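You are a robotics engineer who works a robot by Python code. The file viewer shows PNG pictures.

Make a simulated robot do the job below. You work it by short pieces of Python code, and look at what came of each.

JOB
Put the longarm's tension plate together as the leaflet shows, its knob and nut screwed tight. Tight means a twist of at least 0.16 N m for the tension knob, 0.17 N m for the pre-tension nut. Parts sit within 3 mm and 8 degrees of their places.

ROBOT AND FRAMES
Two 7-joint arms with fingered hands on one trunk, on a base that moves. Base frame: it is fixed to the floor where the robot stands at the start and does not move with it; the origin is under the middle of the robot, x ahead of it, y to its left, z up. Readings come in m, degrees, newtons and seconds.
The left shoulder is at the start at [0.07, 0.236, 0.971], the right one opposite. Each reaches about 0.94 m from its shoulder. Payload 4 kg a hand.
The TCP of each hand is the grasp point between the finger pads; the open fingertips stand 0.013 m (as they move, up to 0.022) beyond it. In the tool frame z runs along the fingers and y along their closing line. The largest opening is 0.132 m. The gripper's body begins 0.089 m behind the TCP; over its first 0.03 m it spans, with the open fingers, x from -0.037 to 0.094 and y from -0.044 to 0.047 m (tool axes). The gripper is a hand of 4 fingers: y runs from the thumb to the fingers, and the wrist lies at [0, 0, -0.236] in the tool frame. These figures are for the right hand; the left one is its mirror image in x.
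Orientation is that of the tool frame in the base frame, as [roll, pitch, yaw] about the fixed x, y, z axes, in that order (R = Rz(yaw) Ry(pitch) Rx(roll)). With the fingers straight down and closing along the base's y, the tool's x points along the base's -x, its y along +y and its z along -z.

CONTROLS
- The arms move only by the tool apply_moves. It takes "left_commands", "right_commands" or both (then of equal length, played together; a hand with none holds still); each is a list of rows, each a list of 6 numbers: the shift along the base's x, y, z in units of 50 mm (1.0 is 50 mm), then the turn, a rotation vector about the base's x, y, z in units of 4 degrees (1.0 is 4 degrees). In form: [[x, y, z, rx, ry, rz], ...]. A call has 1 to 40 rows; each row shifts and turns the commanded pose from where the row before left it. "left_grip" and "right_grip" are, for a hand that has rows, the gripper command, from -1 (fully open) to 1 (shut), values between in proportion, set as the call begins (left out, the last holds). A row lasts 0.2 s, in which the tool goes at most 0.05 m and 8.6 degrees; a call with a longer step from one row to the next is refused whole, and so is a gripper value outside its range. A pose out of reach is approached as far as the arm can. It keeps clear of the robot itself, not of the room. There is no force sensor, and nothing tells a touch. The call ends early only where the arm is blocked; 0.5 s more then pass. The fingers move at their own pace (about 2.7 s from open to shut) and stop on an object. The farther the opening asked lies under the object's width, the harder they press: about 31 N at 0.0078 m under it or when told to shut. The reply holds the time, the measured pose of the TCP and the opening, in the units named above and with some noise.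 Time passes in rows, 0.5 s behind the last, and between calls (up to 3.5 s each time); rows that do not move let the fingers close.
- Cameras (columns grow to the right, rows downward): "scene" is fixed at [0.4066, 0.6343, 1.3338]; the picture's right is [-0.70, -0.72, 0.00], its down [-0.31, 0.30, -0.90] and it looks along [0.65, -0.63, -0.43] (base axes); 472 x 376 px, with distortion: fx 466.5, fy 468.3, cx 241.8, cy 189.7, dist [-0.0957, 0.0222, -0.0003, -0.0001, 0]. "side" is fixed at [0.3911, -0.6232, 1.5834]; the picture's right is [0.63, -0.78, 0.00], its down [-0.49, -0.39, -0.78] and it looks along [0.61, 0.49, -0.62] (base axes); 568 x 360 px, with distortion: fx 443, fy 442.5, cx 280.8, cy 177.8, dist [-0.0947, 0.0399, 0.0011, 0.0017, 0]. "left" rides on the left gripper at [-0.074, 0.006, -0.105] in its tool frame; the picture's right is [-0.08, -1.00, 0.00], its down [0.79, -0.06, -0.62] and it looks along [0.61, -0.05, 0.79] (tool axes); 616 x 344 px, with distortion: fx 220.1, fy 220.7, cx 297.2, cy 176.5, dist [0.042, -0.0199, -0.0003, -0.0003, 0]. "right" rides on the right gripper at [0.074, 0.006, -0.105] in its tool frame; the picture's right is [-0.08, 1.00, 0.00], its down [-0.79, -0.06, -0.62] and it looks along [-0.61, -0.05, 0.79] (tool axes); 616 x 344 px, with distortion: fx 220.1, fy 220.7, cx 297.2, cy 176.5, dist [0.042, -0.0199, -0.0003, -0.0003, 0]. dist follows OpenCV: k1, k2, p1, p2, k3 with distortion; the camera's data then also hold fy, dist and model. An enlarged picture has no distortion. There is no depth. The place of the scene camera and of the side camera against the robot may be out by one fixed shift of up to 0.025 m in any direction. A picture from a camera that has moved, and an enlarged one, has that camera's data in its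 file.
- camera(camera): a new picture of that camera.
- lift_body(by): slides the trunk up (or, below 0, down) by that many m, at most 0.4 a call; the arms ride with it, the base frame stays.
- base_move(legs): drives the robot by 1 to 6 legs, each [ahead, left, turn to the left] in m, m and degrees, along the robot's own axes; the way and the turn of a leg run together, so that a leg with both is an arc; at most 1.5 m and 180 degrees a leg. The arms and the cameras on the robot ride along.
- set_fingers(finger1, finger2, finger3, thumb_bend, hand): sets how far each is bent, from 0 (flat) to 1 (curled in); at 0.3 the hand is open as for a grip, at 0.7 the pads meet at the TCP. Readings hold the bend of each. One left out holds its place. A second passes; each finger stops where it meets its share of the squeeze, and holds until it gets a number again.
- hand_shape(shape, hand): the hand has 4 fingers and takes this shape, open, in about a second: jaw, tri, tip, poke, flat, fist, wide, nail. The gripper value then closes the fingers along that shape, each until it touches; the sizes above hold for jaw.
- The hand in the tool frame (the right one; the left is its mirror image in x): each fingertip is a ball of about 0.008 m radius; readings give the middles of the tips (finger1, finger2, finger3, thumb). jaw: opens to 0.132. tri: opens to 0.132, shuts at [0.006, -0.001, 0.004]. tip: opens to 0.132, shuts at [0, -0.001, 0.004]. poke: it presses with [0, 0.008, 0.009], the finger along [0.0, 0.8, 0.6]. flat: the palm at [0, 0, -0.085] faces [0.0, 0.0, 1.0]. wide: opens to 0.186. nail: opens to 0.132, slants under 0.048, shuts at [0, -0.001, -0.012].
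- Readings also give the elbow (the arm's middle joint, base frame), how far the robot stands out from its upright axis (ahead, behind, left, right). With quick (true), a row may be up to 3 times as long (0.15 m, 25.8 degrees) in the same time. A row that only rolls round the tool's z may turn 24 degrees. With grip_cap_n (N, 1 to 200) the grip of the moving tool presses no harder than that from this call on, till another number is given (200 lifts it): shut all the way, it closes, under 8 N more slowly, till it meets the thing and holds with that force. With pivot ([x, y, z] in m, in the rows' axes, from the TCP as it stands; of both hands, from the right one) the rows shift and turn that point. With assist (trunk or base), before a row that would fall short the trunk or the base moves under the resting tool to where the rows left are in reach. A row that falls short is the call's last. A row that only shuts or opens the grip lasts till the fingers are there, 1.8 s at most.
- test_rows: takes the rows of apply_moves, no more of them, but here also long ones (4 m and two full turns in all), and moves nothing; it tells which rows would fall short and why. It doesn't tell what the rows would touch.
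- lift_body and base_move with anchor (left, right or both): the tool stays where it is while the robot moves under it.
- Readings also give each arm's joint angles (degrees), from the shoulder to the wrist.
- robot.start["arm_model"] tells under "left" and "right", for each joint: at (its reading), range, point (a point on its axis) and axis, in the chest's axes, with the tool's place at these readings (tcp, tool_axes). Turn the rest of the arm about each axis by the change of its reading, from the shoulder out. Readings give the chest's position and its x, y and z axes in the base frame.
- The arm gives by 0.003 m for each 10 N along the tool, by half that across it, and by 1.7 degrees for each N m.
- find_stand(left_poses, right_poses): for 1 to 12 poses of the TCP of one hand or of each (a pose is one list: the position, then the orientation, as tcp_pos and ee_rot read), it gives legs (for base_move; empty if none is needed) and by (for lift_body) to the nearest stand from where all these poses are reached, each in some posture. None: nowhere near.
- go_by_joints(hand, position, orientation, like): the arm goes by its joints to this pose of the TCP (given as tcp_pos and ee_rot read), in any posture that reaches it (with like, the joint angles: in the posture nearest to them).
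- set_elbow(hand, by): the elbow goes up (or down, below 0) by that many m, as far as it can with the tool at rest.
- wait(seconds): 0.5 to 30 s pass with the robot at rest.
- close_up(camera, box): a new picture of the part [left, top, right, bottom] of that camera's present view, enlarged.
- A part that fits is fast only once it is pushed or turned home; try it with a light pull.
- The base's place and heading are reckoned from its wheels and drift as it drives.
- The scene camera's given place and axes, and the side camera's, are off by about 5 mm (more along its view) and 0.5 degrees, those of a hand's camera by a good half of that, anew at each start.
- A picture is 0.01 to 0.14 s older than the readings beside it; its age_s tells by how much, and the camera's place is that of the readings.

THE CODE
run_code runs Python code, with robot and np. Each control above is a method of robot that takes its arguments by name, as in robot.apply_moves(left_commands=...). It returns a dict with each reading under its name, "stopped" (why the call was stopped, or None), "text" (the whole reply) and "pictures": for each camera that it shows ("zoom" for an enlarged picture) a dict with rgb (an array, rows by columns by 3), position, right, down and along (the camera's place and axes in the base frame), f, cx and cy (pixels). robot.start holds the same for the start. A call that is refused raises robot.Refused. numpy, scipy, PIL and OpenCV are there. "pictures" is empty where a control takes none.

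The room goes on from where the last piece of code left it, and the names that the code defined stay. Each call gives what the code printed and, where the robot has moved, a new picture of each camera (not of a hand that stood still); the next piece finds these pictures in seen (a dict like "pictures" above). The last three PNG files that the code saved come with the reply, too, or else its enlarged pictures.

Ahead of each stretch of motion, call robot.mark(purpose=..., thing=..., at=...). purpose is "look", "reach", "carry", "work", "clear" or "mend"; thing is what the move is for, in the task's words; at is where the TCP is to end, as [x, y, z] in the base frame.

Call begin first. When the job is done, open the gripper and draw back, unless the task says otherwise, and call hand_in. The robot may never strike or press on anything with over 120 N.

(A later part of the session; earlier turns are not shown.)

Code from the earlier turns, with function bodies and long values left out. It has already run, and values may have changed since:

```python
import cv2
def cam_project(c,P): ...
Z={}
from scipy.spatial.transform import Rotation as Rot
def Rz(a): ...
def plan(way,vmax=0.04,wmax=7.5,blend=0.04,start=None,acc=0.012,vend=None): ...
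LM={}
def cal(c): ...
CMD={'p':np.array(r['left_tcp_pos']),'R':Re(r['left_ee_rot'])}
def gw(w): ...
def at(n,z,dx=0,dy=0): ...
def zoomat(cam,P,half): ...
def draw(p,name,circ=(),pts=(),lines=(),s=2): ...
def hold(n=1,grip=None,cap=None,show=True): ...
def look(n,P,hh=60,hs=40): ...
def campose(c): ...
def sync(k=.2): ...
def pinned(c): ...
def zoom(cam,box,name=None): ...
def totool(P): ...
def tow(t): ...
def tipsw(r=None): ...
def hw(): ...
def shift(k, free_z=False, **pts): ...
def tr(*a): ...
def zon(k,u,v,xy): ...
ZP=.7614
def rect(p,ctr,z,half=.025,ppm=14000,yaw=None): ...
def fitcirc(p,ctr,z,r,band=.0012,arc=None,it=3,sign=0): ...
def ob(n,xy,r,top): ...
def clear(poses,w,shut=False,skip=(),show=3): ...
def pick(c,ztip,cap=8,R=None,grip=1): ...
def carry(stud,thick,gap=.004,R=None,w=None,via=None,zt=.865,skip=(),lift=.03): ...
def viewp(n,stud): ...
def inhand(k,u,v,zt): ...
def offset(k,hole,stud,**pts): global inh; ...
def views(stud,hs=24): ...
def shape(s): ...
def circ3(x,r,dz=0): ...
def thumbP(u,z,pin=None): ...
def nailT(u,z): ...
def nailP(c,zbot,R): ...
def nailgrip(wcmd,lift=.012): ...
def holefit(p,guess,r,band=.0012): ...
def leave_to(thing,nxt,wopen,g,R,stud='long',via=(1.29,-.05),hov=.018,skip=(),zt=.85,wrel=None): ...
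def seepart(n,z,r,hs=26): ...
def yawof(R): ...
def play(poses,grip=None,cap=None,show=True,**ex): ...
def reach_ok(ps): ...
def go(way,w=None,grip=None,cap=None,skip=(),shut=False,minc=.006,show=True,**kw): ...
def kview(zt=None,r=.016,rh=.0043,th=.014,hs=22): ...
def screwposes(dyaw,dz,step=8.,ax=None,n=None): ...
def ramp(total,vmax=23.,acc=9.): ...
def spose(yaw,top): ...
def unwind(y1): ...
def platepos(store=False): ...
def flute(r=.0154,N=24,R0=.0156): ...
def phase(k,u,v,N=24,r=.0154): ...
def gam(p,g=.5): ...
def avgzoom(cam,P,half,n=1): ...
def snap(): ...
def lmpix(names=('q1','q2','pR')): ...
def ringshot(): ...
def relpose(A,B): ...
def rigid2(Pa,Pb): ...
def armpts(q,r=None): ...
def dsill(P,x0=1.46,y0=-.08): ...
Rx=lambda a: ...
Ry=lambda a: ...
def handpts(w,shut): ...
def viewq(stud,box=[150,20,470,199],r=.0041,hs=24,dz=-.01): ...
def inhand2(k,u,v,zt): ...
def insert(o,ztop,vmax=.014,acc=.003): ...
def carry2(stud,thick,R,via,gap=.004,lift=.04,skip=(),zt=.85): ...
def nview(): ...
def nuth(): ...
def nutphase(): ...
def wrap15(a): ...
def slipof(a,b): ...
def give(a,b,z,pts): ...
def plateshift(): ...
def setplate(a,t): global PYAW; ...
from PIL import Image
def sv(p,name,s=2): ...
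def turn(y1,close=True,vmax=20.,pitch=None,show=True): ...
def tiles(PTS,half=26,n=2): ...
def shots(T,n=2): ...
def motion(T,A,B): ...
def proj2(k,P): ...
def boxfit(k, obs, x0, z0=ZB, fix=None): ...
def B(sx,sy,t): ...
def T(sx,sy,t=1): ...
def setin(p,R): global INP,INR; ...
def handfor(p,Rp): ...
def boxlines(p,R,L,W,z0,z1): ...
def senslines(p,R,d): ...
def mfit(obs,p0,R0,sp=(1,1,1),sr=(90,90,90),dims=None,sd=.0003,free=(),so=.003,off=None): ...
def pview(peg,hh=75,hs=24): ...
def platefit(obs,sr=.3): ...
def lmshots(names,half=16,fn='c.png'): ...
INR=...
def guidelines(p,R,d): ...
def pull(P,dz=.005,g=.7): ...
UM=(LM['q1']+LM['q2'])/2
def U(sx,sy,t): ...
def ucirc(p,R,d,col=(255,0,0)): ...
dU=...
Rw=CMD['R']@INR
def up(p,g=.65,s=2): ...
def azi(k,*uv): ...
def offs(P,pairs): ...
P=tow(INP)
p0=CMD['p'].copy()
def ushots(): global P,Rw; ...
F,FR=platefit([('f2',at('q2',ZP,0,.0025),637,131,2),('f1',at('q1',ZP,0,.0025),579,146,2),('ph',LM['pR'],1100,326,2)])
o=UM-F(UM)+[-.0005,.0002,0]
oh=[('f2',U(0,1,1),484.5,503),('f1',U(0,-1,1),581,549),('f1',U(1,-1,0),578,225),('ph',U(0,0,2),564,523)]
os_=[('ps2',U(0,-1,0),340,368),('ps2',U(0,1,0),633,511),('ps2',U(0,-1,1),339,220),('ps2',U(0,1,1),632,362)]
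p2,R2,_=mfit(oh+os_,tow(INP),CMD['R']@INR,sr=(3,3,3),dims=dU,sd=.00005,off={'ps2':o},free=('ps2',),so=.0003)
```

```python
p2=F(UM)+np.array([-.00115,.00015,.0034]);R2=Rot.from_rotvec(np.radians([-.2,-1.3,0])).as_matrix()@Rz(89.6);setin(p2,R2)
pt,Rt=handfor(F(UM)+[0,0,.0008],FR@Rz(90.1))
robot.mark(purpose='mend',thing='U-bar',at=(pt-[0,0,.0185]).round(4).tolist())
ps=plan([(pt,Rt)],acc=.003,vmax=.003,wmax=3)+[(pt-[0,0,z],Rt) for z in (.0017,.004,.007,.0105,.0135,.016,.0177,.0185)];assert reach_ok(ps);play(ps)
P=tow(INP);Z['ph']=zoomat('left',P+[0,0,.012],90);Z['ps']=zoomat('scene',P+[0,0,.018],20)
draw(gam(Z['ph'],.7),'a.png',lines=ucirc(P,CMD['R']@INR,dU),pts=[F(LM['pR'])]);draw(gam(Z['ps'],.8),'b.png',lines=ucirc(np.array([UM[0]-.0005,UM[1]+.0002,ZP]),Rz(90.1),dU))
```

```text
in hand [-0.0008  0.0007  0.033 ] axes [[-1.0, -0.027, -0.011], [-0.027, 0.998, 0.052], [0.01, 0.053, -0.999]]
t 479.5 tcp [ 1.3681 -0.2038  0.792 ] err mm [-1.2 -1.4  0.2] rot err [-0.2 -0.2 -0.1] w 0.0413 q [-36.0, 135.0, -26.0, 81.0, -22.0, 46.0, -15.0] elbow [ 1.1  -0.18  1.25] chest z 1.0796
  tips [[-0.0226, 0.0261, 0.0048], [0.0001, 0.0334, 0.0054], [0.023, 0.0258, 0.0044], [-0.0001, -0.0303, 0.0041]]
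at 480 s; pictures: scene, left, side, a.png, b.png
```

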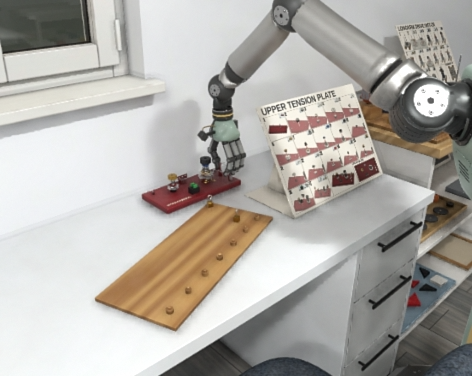

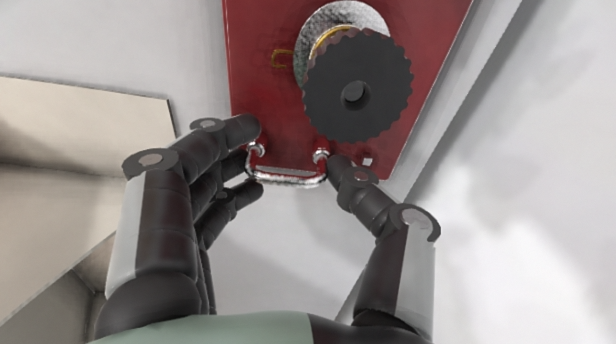

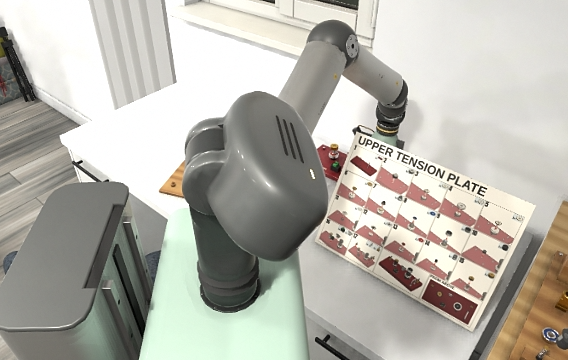

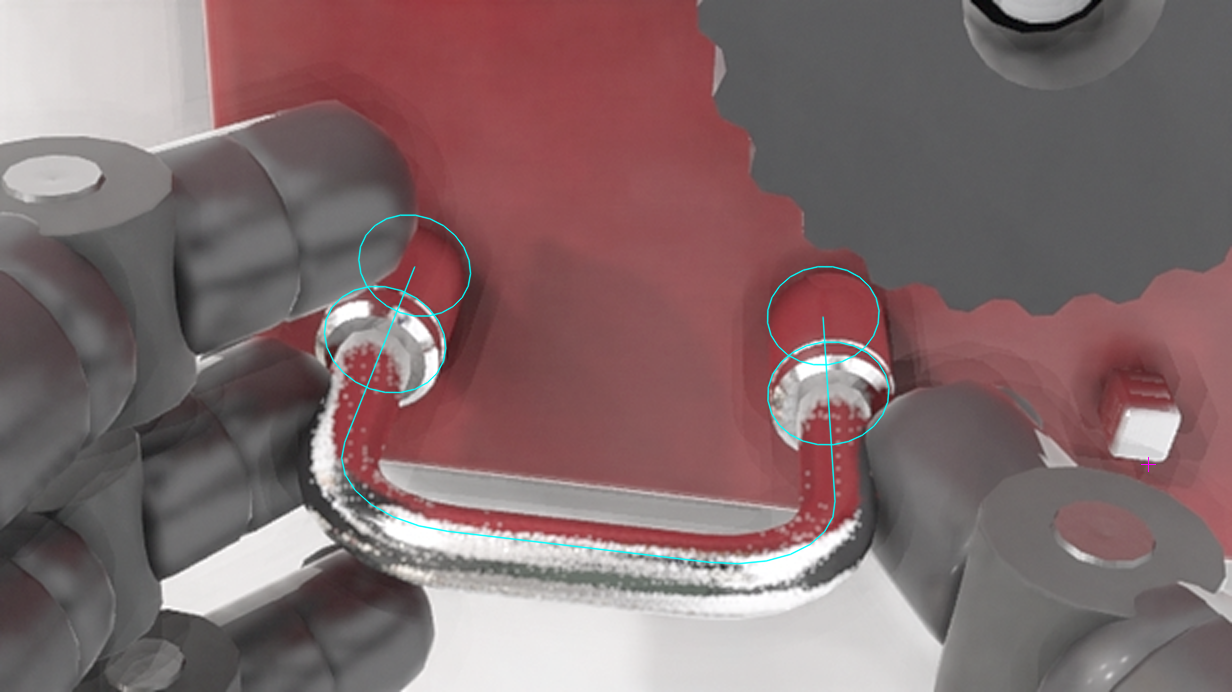

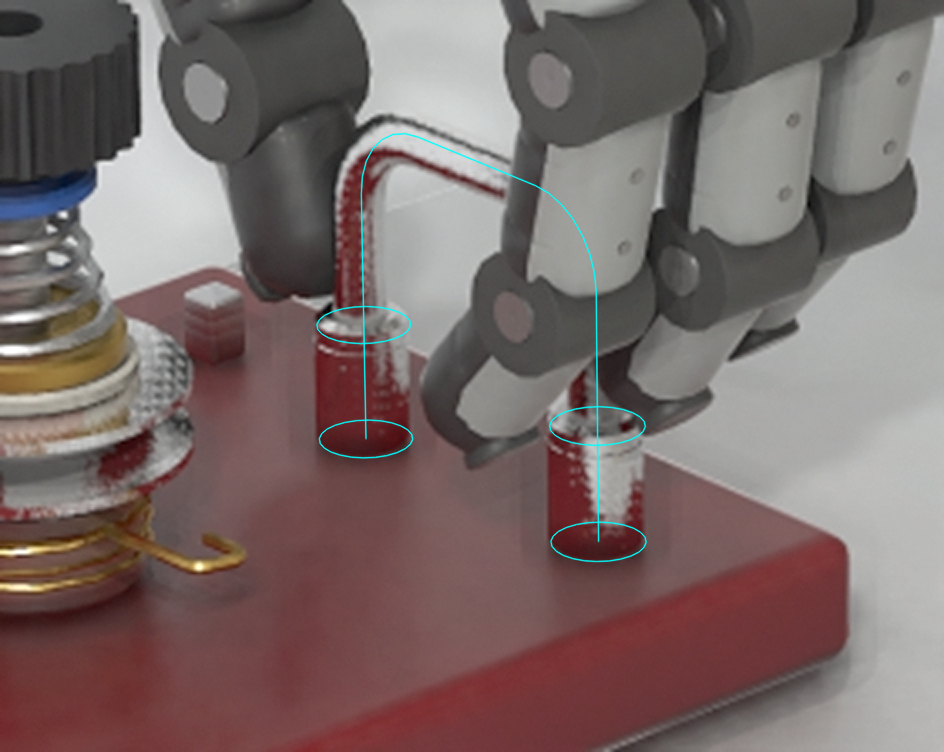

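```python
pull(np.array([UM[0],UM[1],.78]),dz=.0058)
P=tow(INP);Z['ph']=zoomat('left',P+[0,0,.012],90);draw(gam(Z['ph'],.7),'a.png',lines=ucirc(P,CMD['R']@INR,dU),pts=[F(LM['pR'])])
```

```text
t 480.4 tcp [ 1.3689 -0.2033  0.795 ] err mm [-0.4 -0.9 -2.6] rot err [-0.2 -0.2 -0.1] w 0.04 q [-35.0, 135.0, -27.0, 81.0, -22.0, 46.0, -15.0] elbow [ 1.1  -0.18  1.26] chest z 1.0796
  tips [[-0.0226, 0.0261, 0.0048], [0.0001, 0.0334, 0.0054], [0.023, 0.0258, 0.0051], [0.0, -0.031, 0.004]]
at 480 s; pictures: scene, left, side, b.png, a.png
```

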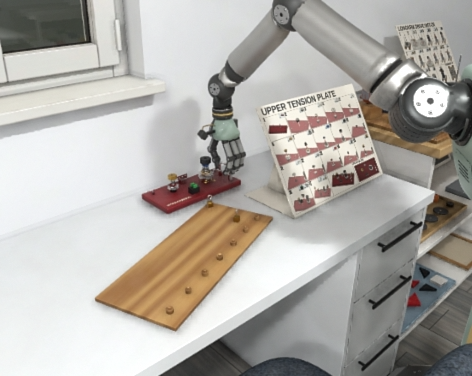

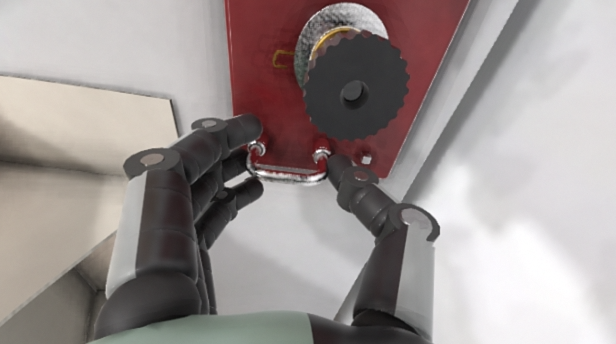

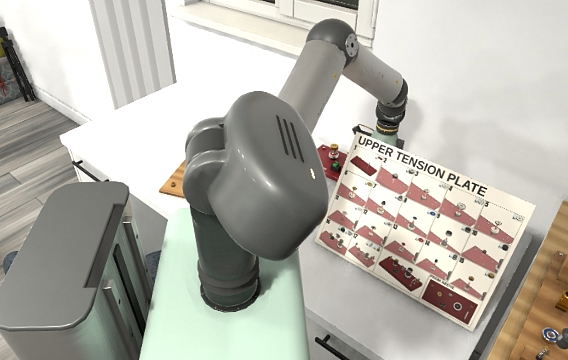

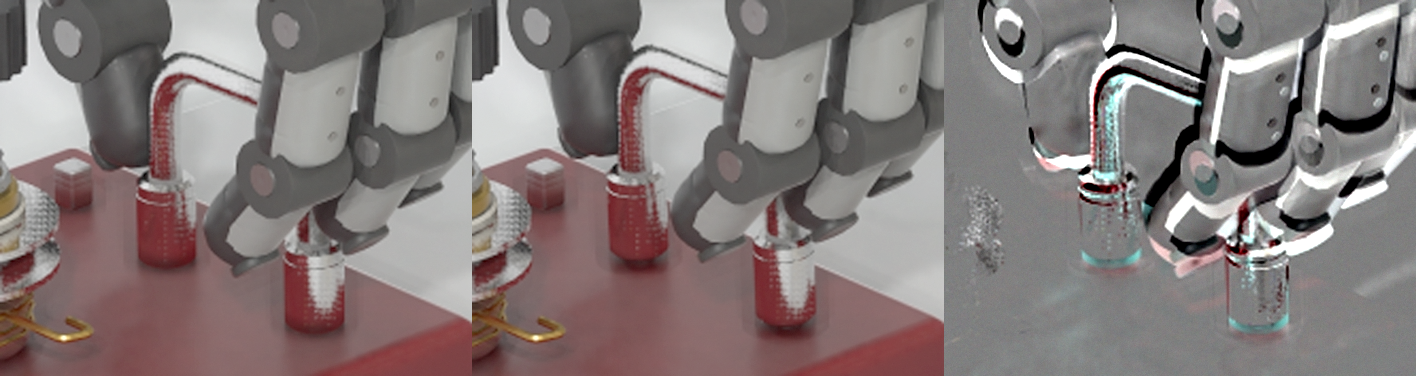

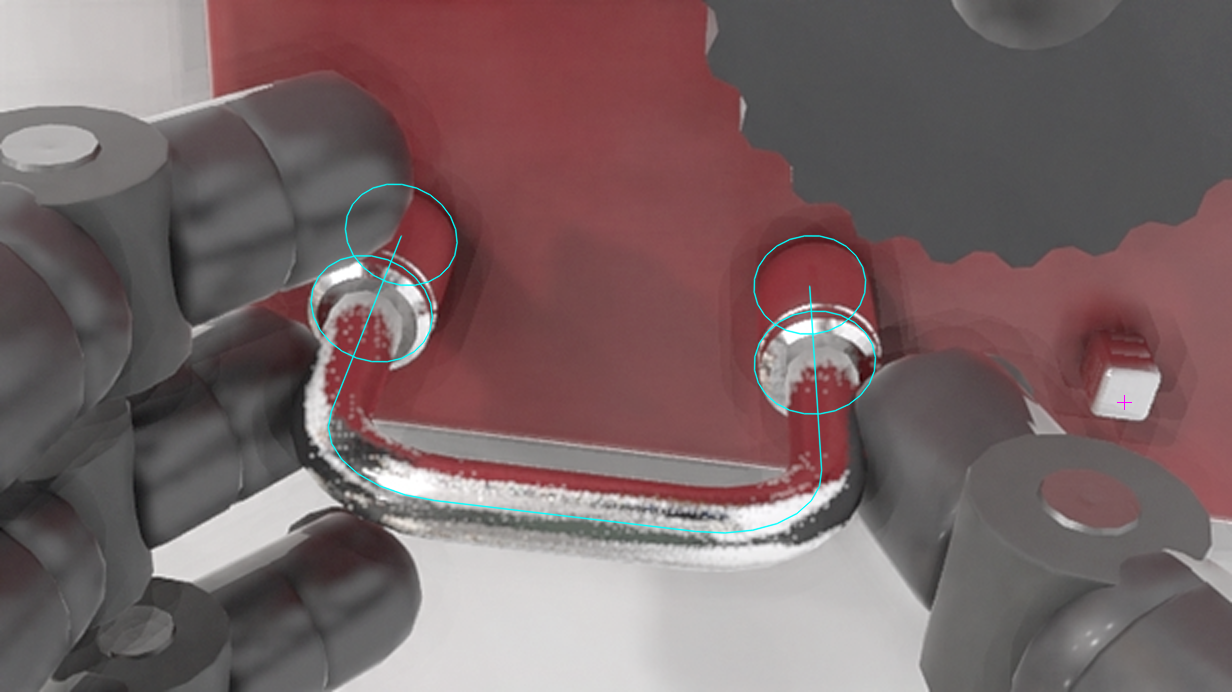

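```python
def crop(p,Pw,half=.011,n=420):
    c=cal(p);u,v=cam_project(c,Pw)[0];s=np.linalg.norm(cam_project(c,Pw+.001*c['right'])[0]-[u,v])*half*1e3
    M=np.array([[2*s/n,0,u-s],[0,2*s/n,v-s]]);im=cv2.warpAffine(gam(p,.7)['rgb'],M,(n,n),flags=cv2.INTER_CUBIC|cv2.WARP_INVERSE_MAP)
    for r,col in ((.0025,(0,255,255)),(.006,(255,255,0))):
        t=np.linspace(0,2*np.pi,40);q=cam_project(c,np.stack([Pw[0]+r*np.cos(t),Pw[1]+r*np.sin(t),0*t+ZP],1))
        for a in (q-[u-s,v-s])*n/(2*s):cv2.circle(im,(int(a[0]*16),int(a[1]*16)),14,col,-1,cv2.LINE_AA,4)
    return im
rows=[np.hstack([crop(p,at(q,ZP+.004,-.0005,.0002)) for p in (Z['ps2'],Z['A_'],Z['B_'])]) for q in ('q1','q2')]
Image.fromarray(np.vstack(rows)).save('a.png')
p=zoom('side',[348,243,372,259]);sv(p,'b.png')
p=zoom('side',[419,270,449,289]);sv(p,'c.png')
```

```text
at 480 s; pictures: a.png, b.png, c.png
```

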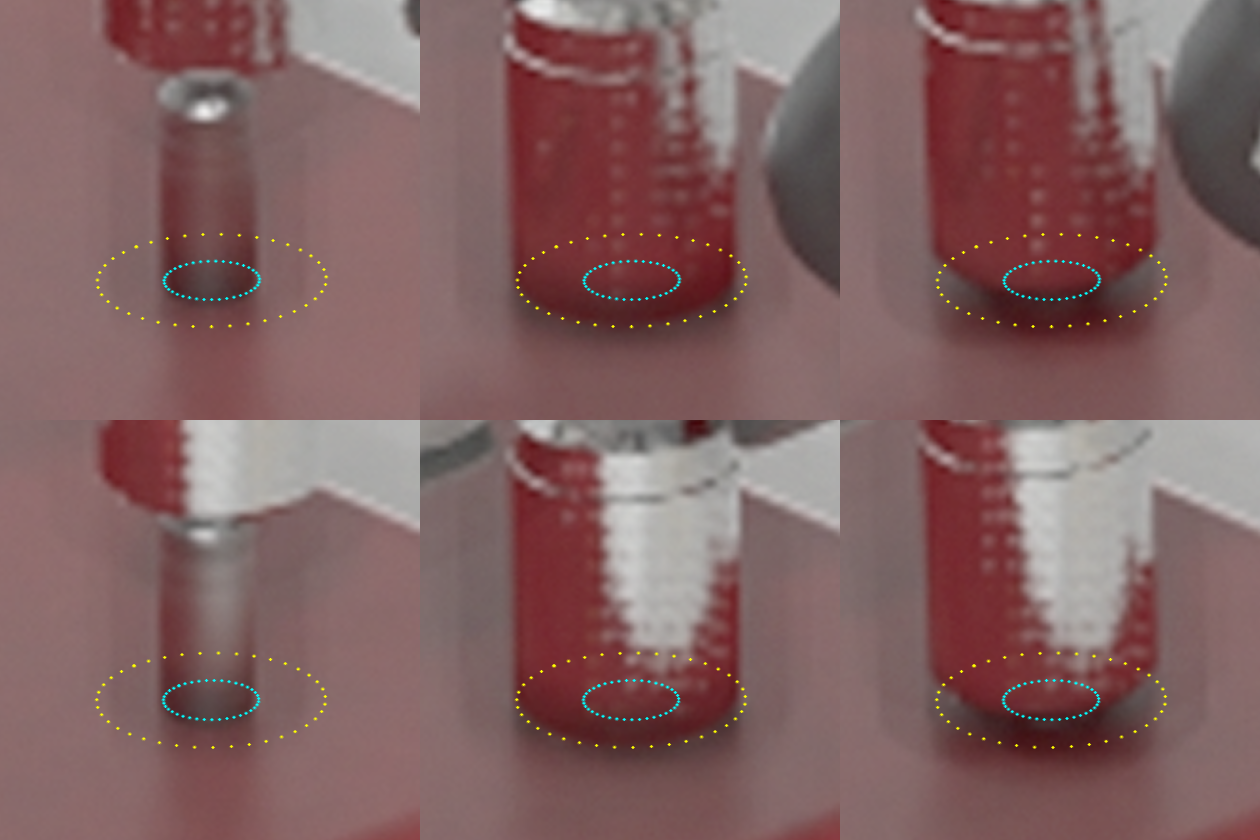

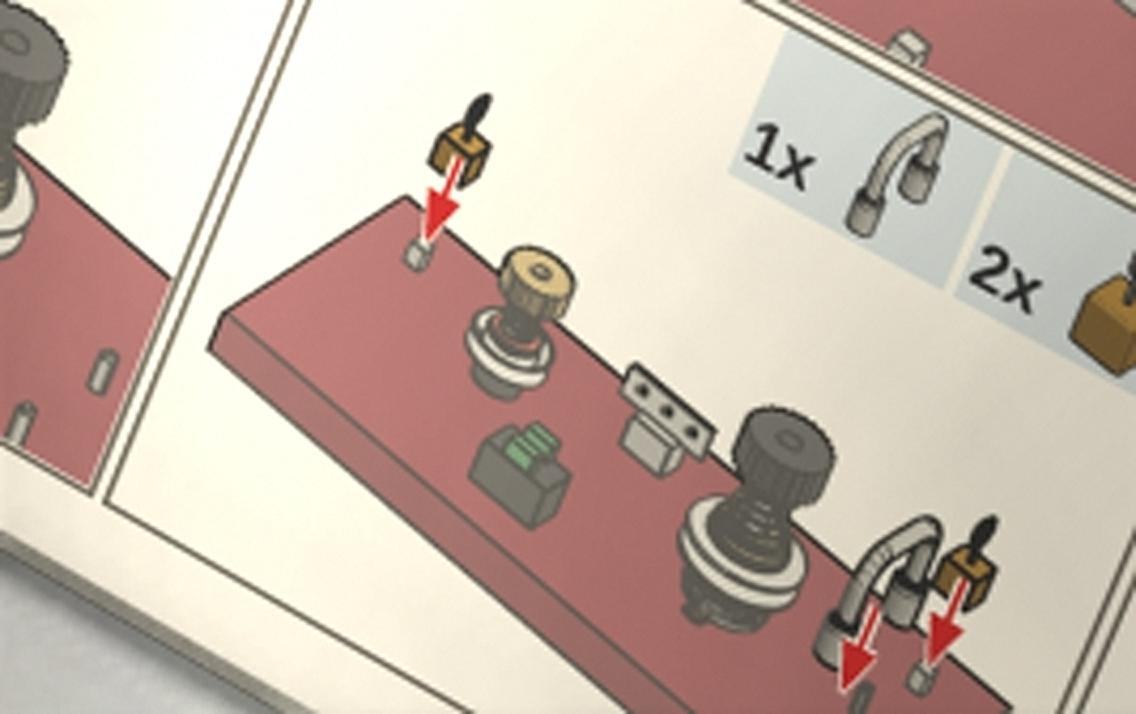

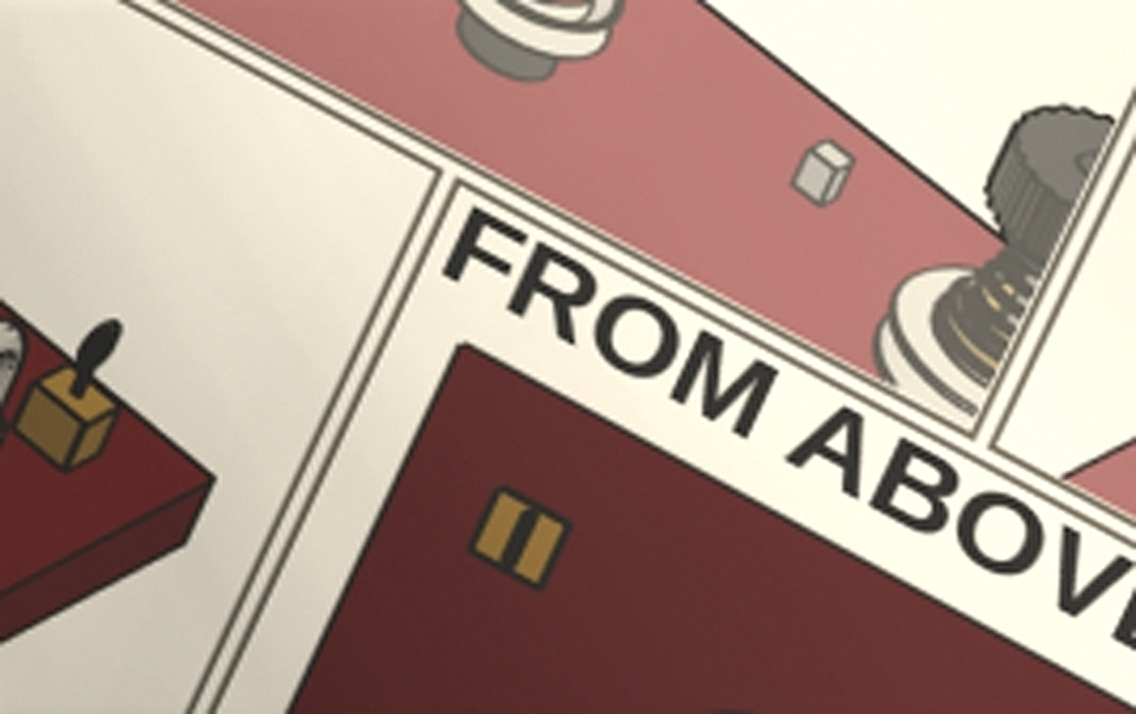

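```python
robot.mark(purpose='mend',thing='U-bar',at=(CMD['p']+[0,0,.0135]).round(4).tolist())
p0=CMD['p'].copy();play([(p0+[0,0,z],CMD['R']) for z in (.003,.008,.012,.0135)])
ushots()
```

```text
t 481.7 tcp [ 1.3677 -0.2043  0.8075] err mm [-1.6 -1.9 -3.6] rot err [ 0.1  0.2 -0. ] w 0.0411 q [-34.0, 136.0, -27.0, 81.0, -23.0, 48.0, -15.0] elbow [ 1.1  -0.18  1.26] chest z 1.0796
  tips [[-0.0226, 0.0261, 0.0048], [0.0001, 0.0334, 0.0054], [0.0231, 0.0261, 0.005], [0.0, -0.031, 0.004]]
at 482 s; pictures: scene, left, side, a.png, c.png, b.png
```

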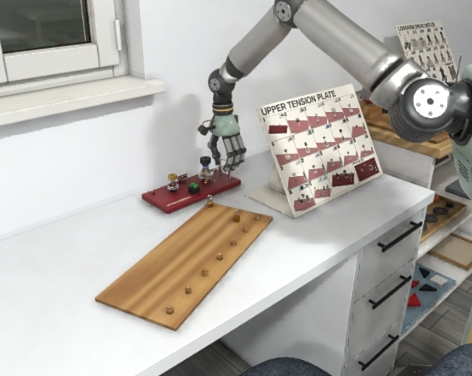

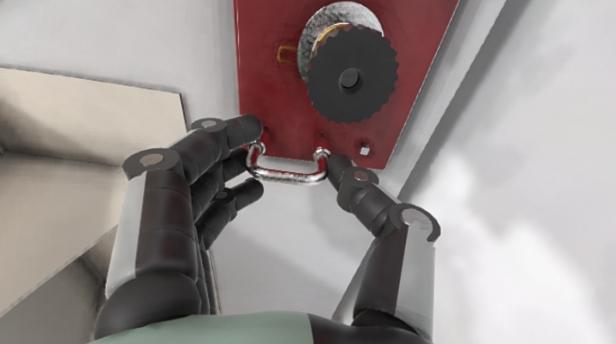

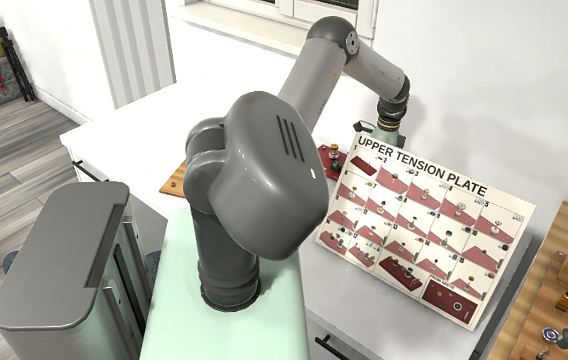

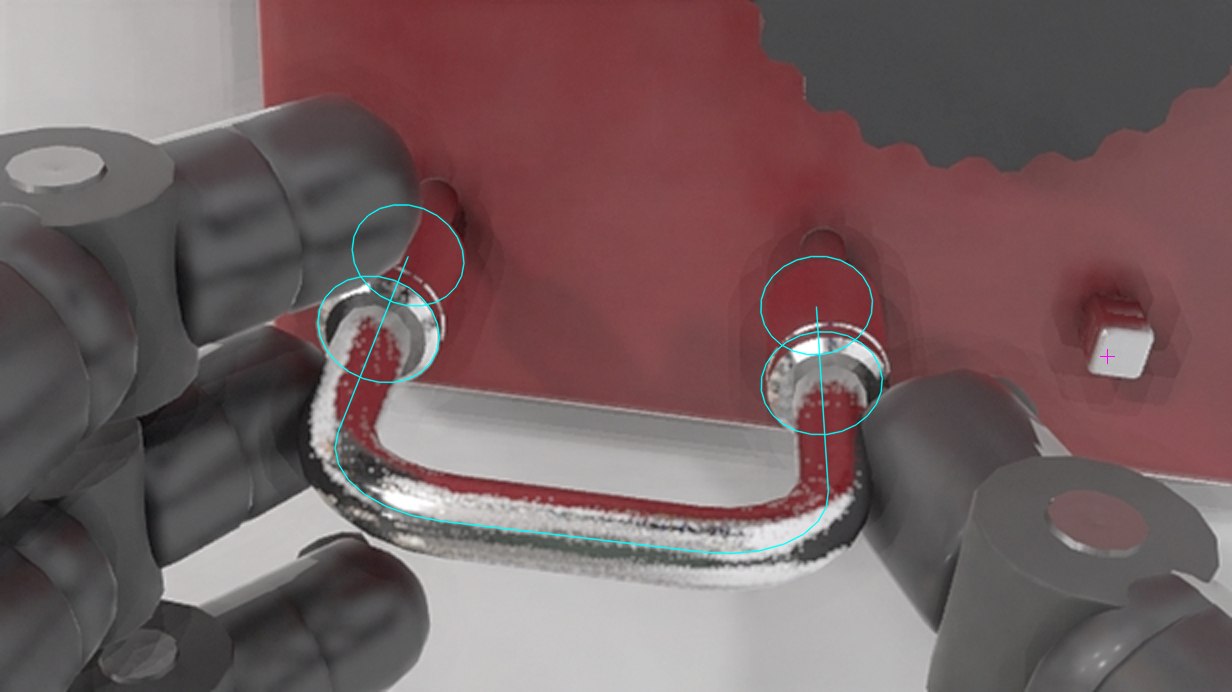

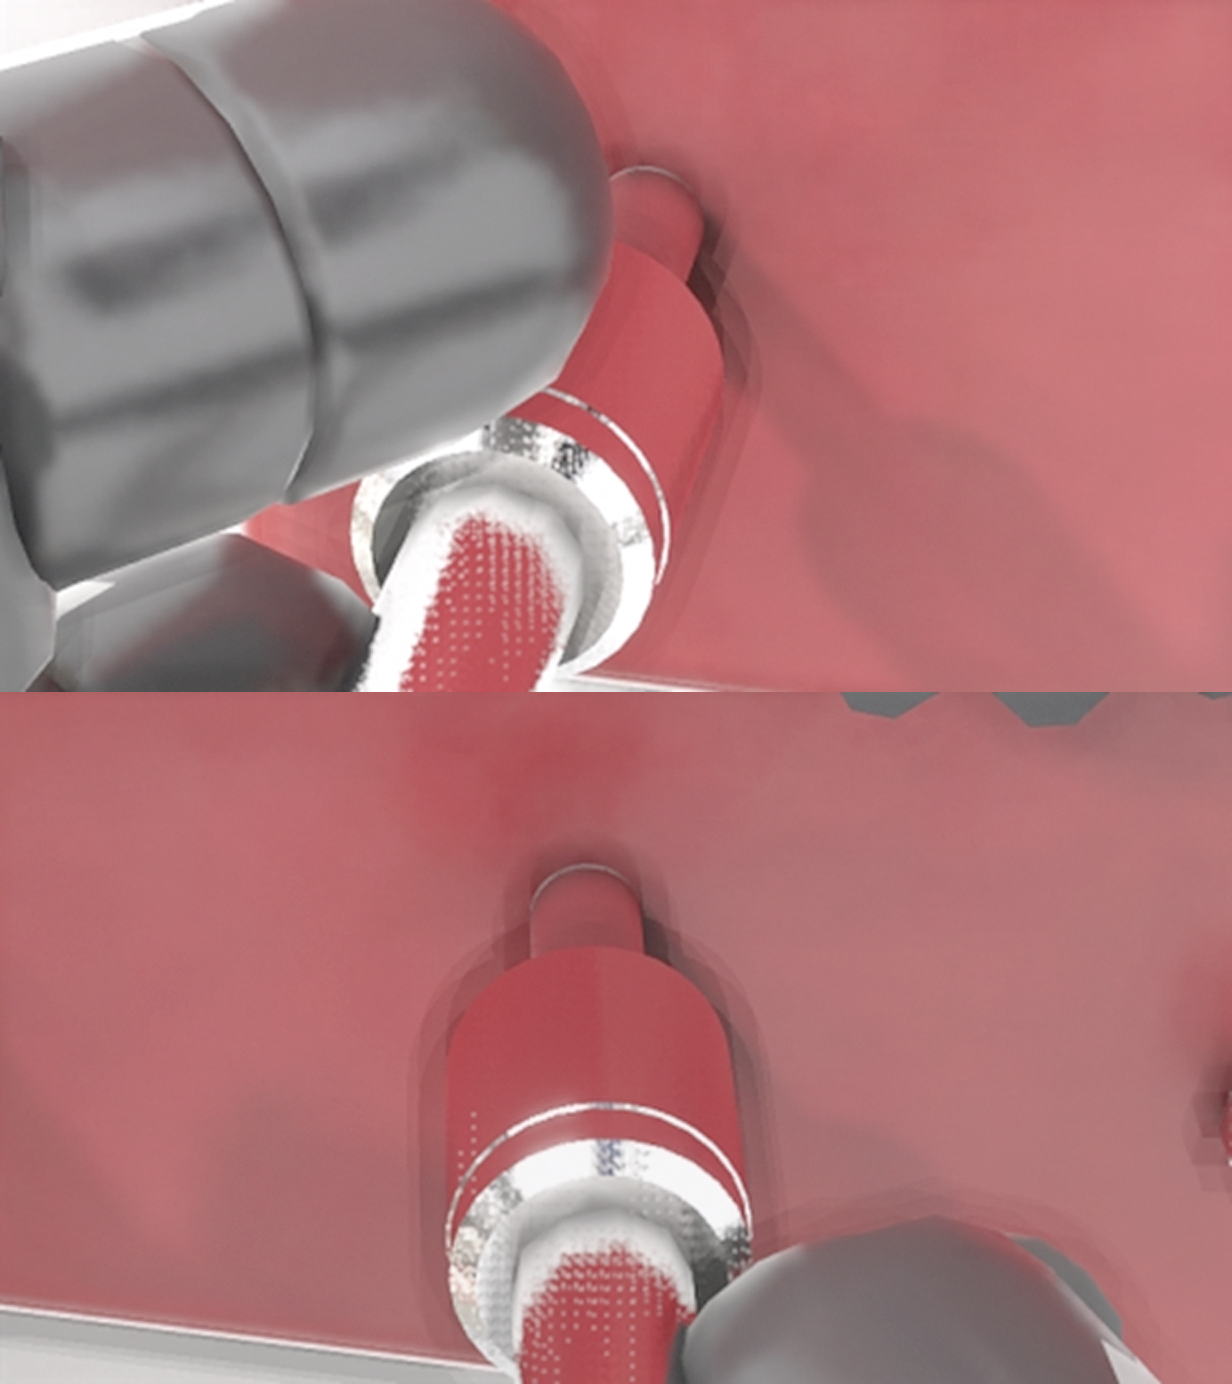

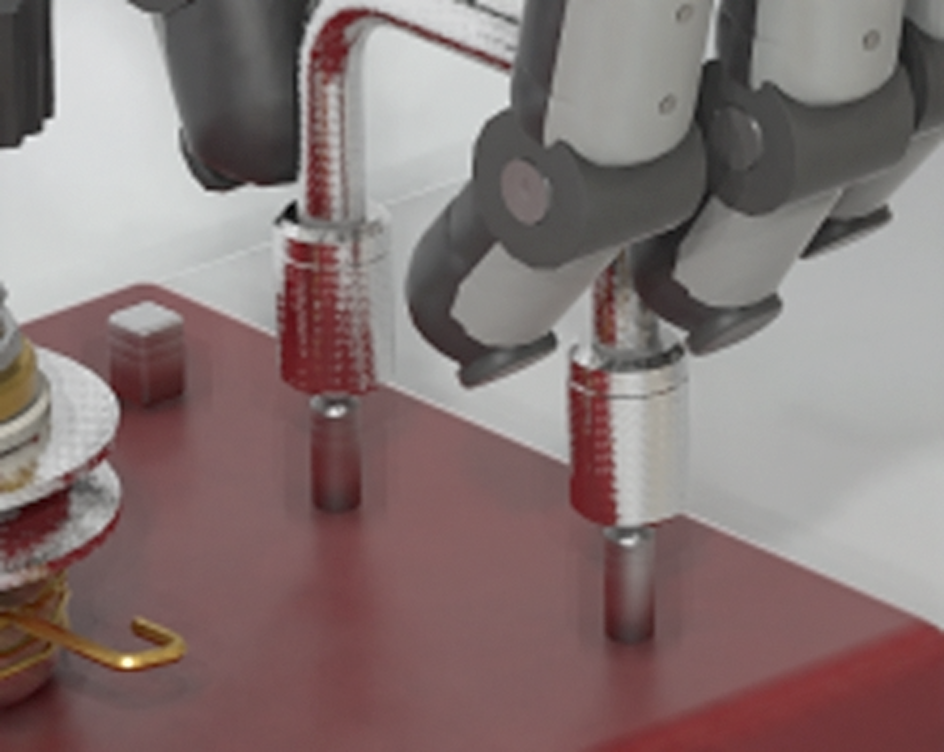

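```python
print(offs(F(LM['q1']),[('f1',[(530,240),(643,240)],[(447,375),(728,375)]),('ps2',[(311,450),(360,450)],[(279,360),(396,360)])]))
print(offs(F(LM['q2']),[('ps2',[(604,590),(654,590)],[(570,495),(690,495)])]))
F,FR=platefit([('f2',at('q2',ZP,0,.0025),652,167,2),('f1',at('q1',ZP,0,.0025),589,171,2),('ph',LM['pR'],1121,352,2)])
o=UM-F(UM)+[-.0002,.0005,0]
oh=[('f2',U(0,1,1),502,542),('f1',U(0,-1,1),599,572),('f1',U(1,-1,0),594,254),('ph',U(0,0,2),586,538)]
os_=[('ps2',U(0,-1,0),337.5,371),('ps2',U(0,1,0),630,504),('ps2',U(0,-1,1),333,222),('ps2',U(0,1,1),629,355)]
p2,R2,_=mfit(oh+os_,tow(INP),CMD['R']@INR,sr=(3,3,3),dims=dU,sd=.00005,off={'ps2':o},free=('ps2',),so=.0003)
for q,sy in (('q1',-1),('q2',1)):print(q,((p2+R2@np.array([0,sy*.02195,0])-F(LM[q]))*1e3).round(2))
```

```text
f1 normal [0.97 0.25] off -0.45 widths 5.08 11.9
ps2 normal [0.66 0.76] off -0.38 widths 4.95 11.78
[-0.43 -0.12]
ps2 normal [0.67 0.74] off -0.19 widths 4.95 11.85
[-0.13 -0.14]
shift mm [3.16 0.49 4.97] rot [-0.02 -0.09  0.04] res mm [0.13 0.32 0.21]
pos [ 1.3671 -0.2005  0.7802] yaw 89.3 lean xy [0.3 0.9] dims [43.9  5.9 15.8 44.9] sig [0.07 0.13 0.22 0.22 0.26 0.16] rms 3.66 {'ps2': array([0. , 0. , 0.2])}
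q1 [-0.64 -0.6   3.01]
q2 [-0.68  0.01  3.29]
at 482 s; pictures: none, as the robot has not moved
```

```python
p2=F(UM)+np.array([-.0004,-.0002,.0031]);R2=Rot.from_rotvec(np.radians([-.6,.3,0])).as_matrix()@Rz(89.6);setin(p2,R2)
pt,Rt=handfor(F(UM)+[0,0,.0012],FR@Rz(90.1))
robot.mark(purpose='mend',thing='U-bar',at=(pt-[0,0,.0235]).round(4).tolist())
ps=[(pt-[0,0,z],Rt) for z in (0,.001,.002,.003,.0045,.0065,.009,.012,.015,.018,.0205,.0225,.0235,.0235)];assert reach_ok(ps);play(ps)
P=tow(INP);Z['ph']=zoomat('left',P+[0,0,.016],90);Z['ps']=zoomat('scene',P+[0,0,.022],20)
draw(gam(Z['ph'],.7),'a.png',lines=ucirc(P,CMD['R']@INR,dU),pts=[F(LM['pR'])]);draw(gam(Z['ps'],.8),'b.png',lines=ucirc(np.array([UM[0]-.0005,UM[1]+.0002,ZP]),Rz(90.1),dU))
```

```text
in hand [-0.0018  0.0002  0.031 ] axes [[-0.999, -0.038, -0.021], [-0.039, 0.998, 0.046], [0.019, 0.047, -0.999]]
t 484.9 tcp [ 1.3695 -0.2053  0.7861] err mm [ 0.  -2.8  0.4] rot err [-0.2  0.1 -0.2] w 0.0409 q [-37.0, 135.0, -25.0, 81.0, -23.0, 46.0, -14.0] elbow [ 1.11 -0.18  1.25] chest z 1.0792
  tips [[-0.0226, 0.0261, 0.0048], [0.0004, 0.0329, 0.0051], [0.0229, 0.0255, 0.0054], [0.0001, -0.0292, 0.0021]]
at 485 s; pictures: scene, left, side, a.png, b.png
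```

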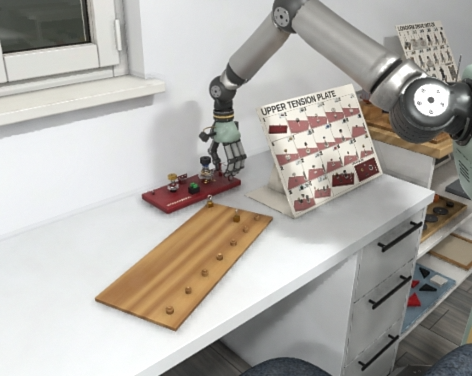

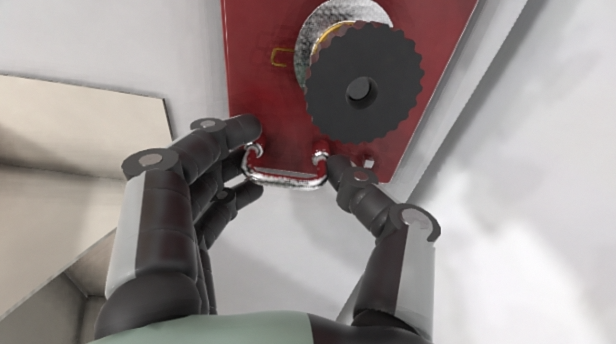

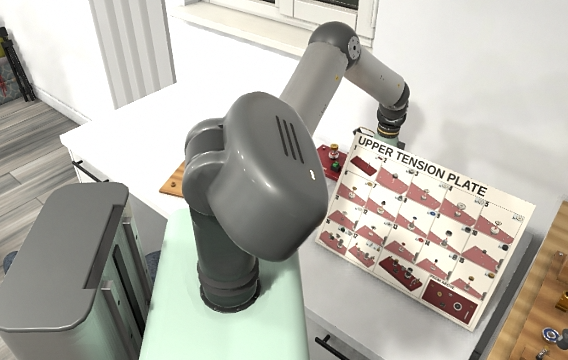

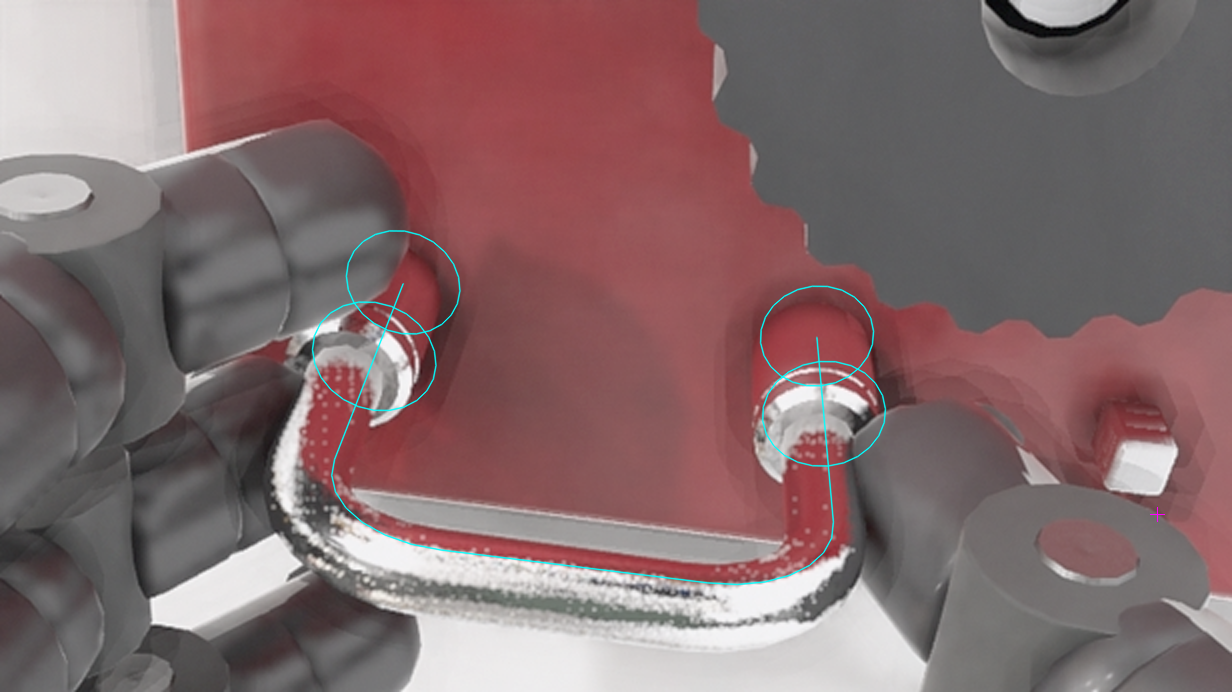

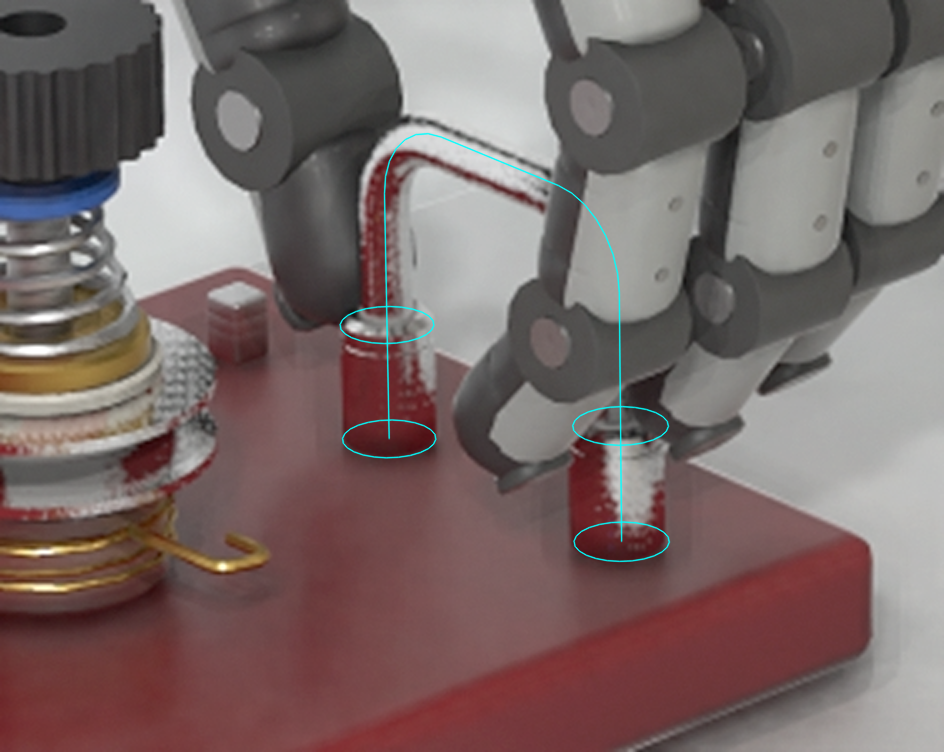

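```python
Z['Lknobtop']=zoomat('left',F(LM['knobtop']),40);Z['LpR']=zoomat('left',F(LM['pR']),26)
draw(Z['Lknobtop'],'a.png',pts=[F(LM['knobtop'])]);draw(Z['LpR'],'b.png',pts=[F(LM['pR'])])
rs=[]
for k in range(8):
    r=robot.camera(camera='left');rs.append(r['pictures']['left']['position'])
print(np.mean(rs,0)-tow([-0.074,0.006,-0.105]),np.std(rs,0))
a_,t_=plateshift() if False else (0,0)
```

```text
[-0.00060434 -0.00279359  0.00165045] [0. 0. 0.]
at 485 s; pictures: a.png, b.png
```

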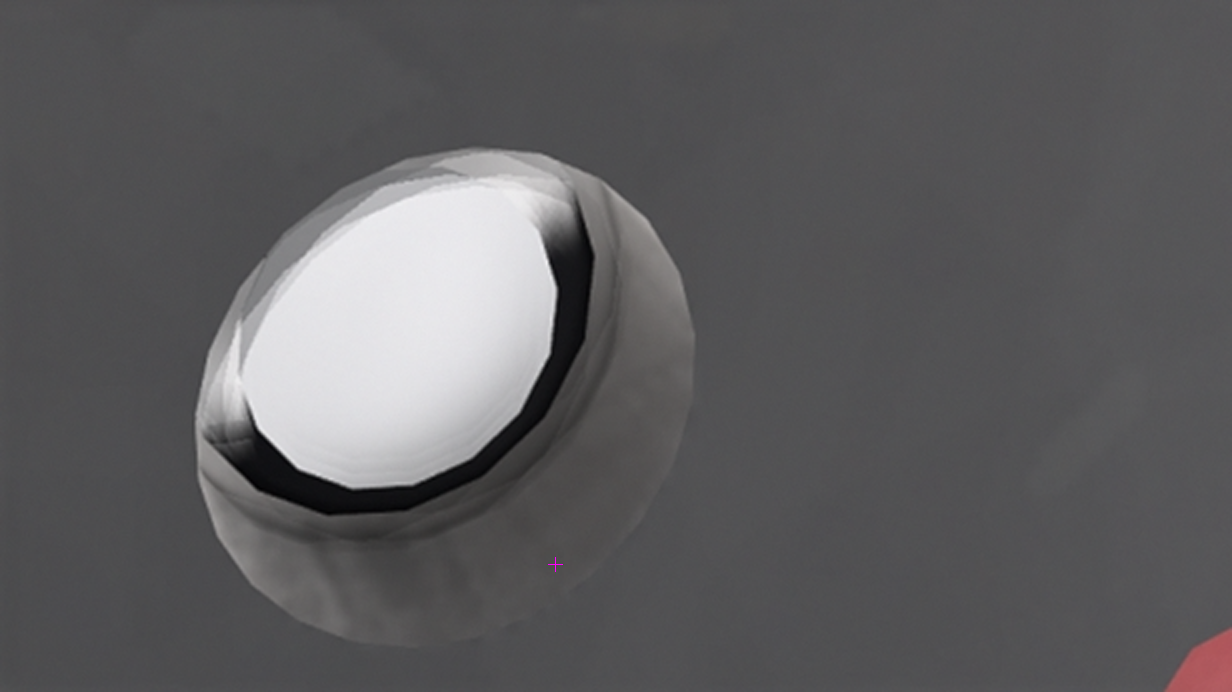

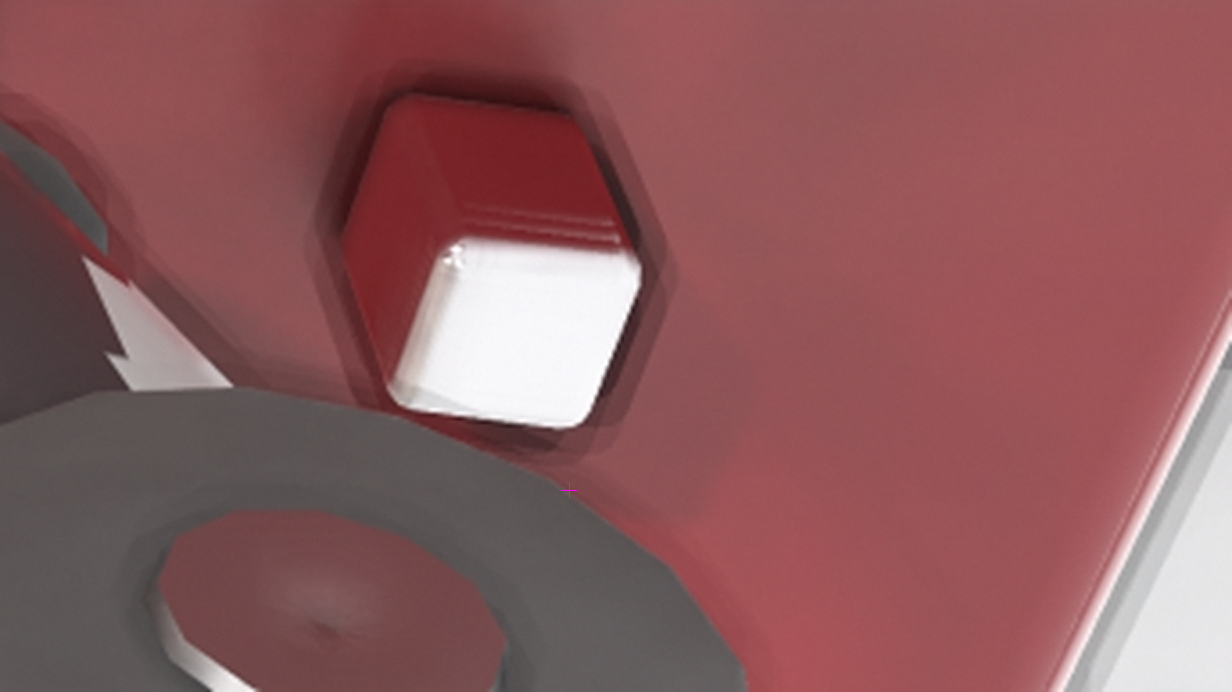

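```python
F1,_=platefit([('Lknobtop',LM['knobtop'],445,396,2),('LpR',LM['pR'],517,332,2),('ph',at('q1',ZP+.0158),817,437,2),('ph',at('q2',ZP+.0158),350,376,2)],sr=.2)
print('hand pushed by mm',((F(UM)-F1(UM))*1e3).round(1))
```

```text
shift mm [ 2.14  1.86 -0.22] rot [ 0.14 -0.1   0.16] res mm [0.13 0.27 0.19 0.07]
hand pushed by mm [ 1.1 -1.4  5.2]
at 485 s; pictures: none, as the robot has not moved
```

```python
p0=CMD['p'].copy();play([(p0+np.array([0,.0005,-.003])*k,CMD['R']) for k in (.5,1,1)])
P=tow(INP);Z['ph']=zoomat('left',P+[0,0,.019],90);Z['ps']=zoomat('scene',P+[0,0,.025],20)
draw(gam(Z['ph'],.7),'a.png',pts=[F(LM['pR'])]);draw(gam(Z['ps'],.8),'b.png',lines=ucirc(np.array([UM[0]-.0005,UM[1]+.0002,ZP]),Rz(90.1),dU))
Z['Lknobtop']=zoomat('left',F1(LM['knobtop']),40);draw(Z['Lknobtop'],'c.png',pts=[F1(LM['knobtop'])])
```

```text
t 485.8 tcp [ 1.3701 -0.2058  0.7854] err mm [ 0.6 -3.8  2.7] rot err [-0.3 -0.1 -0.3] w 0.0408 q [-37.0, 135.0, -25.0, 80.0, -23.0, 45.0, -14.0] elbow [ 1.11 -0.18  1.25] chest z 1.0792
  tips [[-0.0226, 0.0261, 0.0048], [0.0004, 0.0329, 0.0051], [0.0228, 0.0253, 0.0043], [0.0006, -0.0301, 0.0044]]
at 486 s; pictures: scene, side, a.png, b.png, c.png
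```

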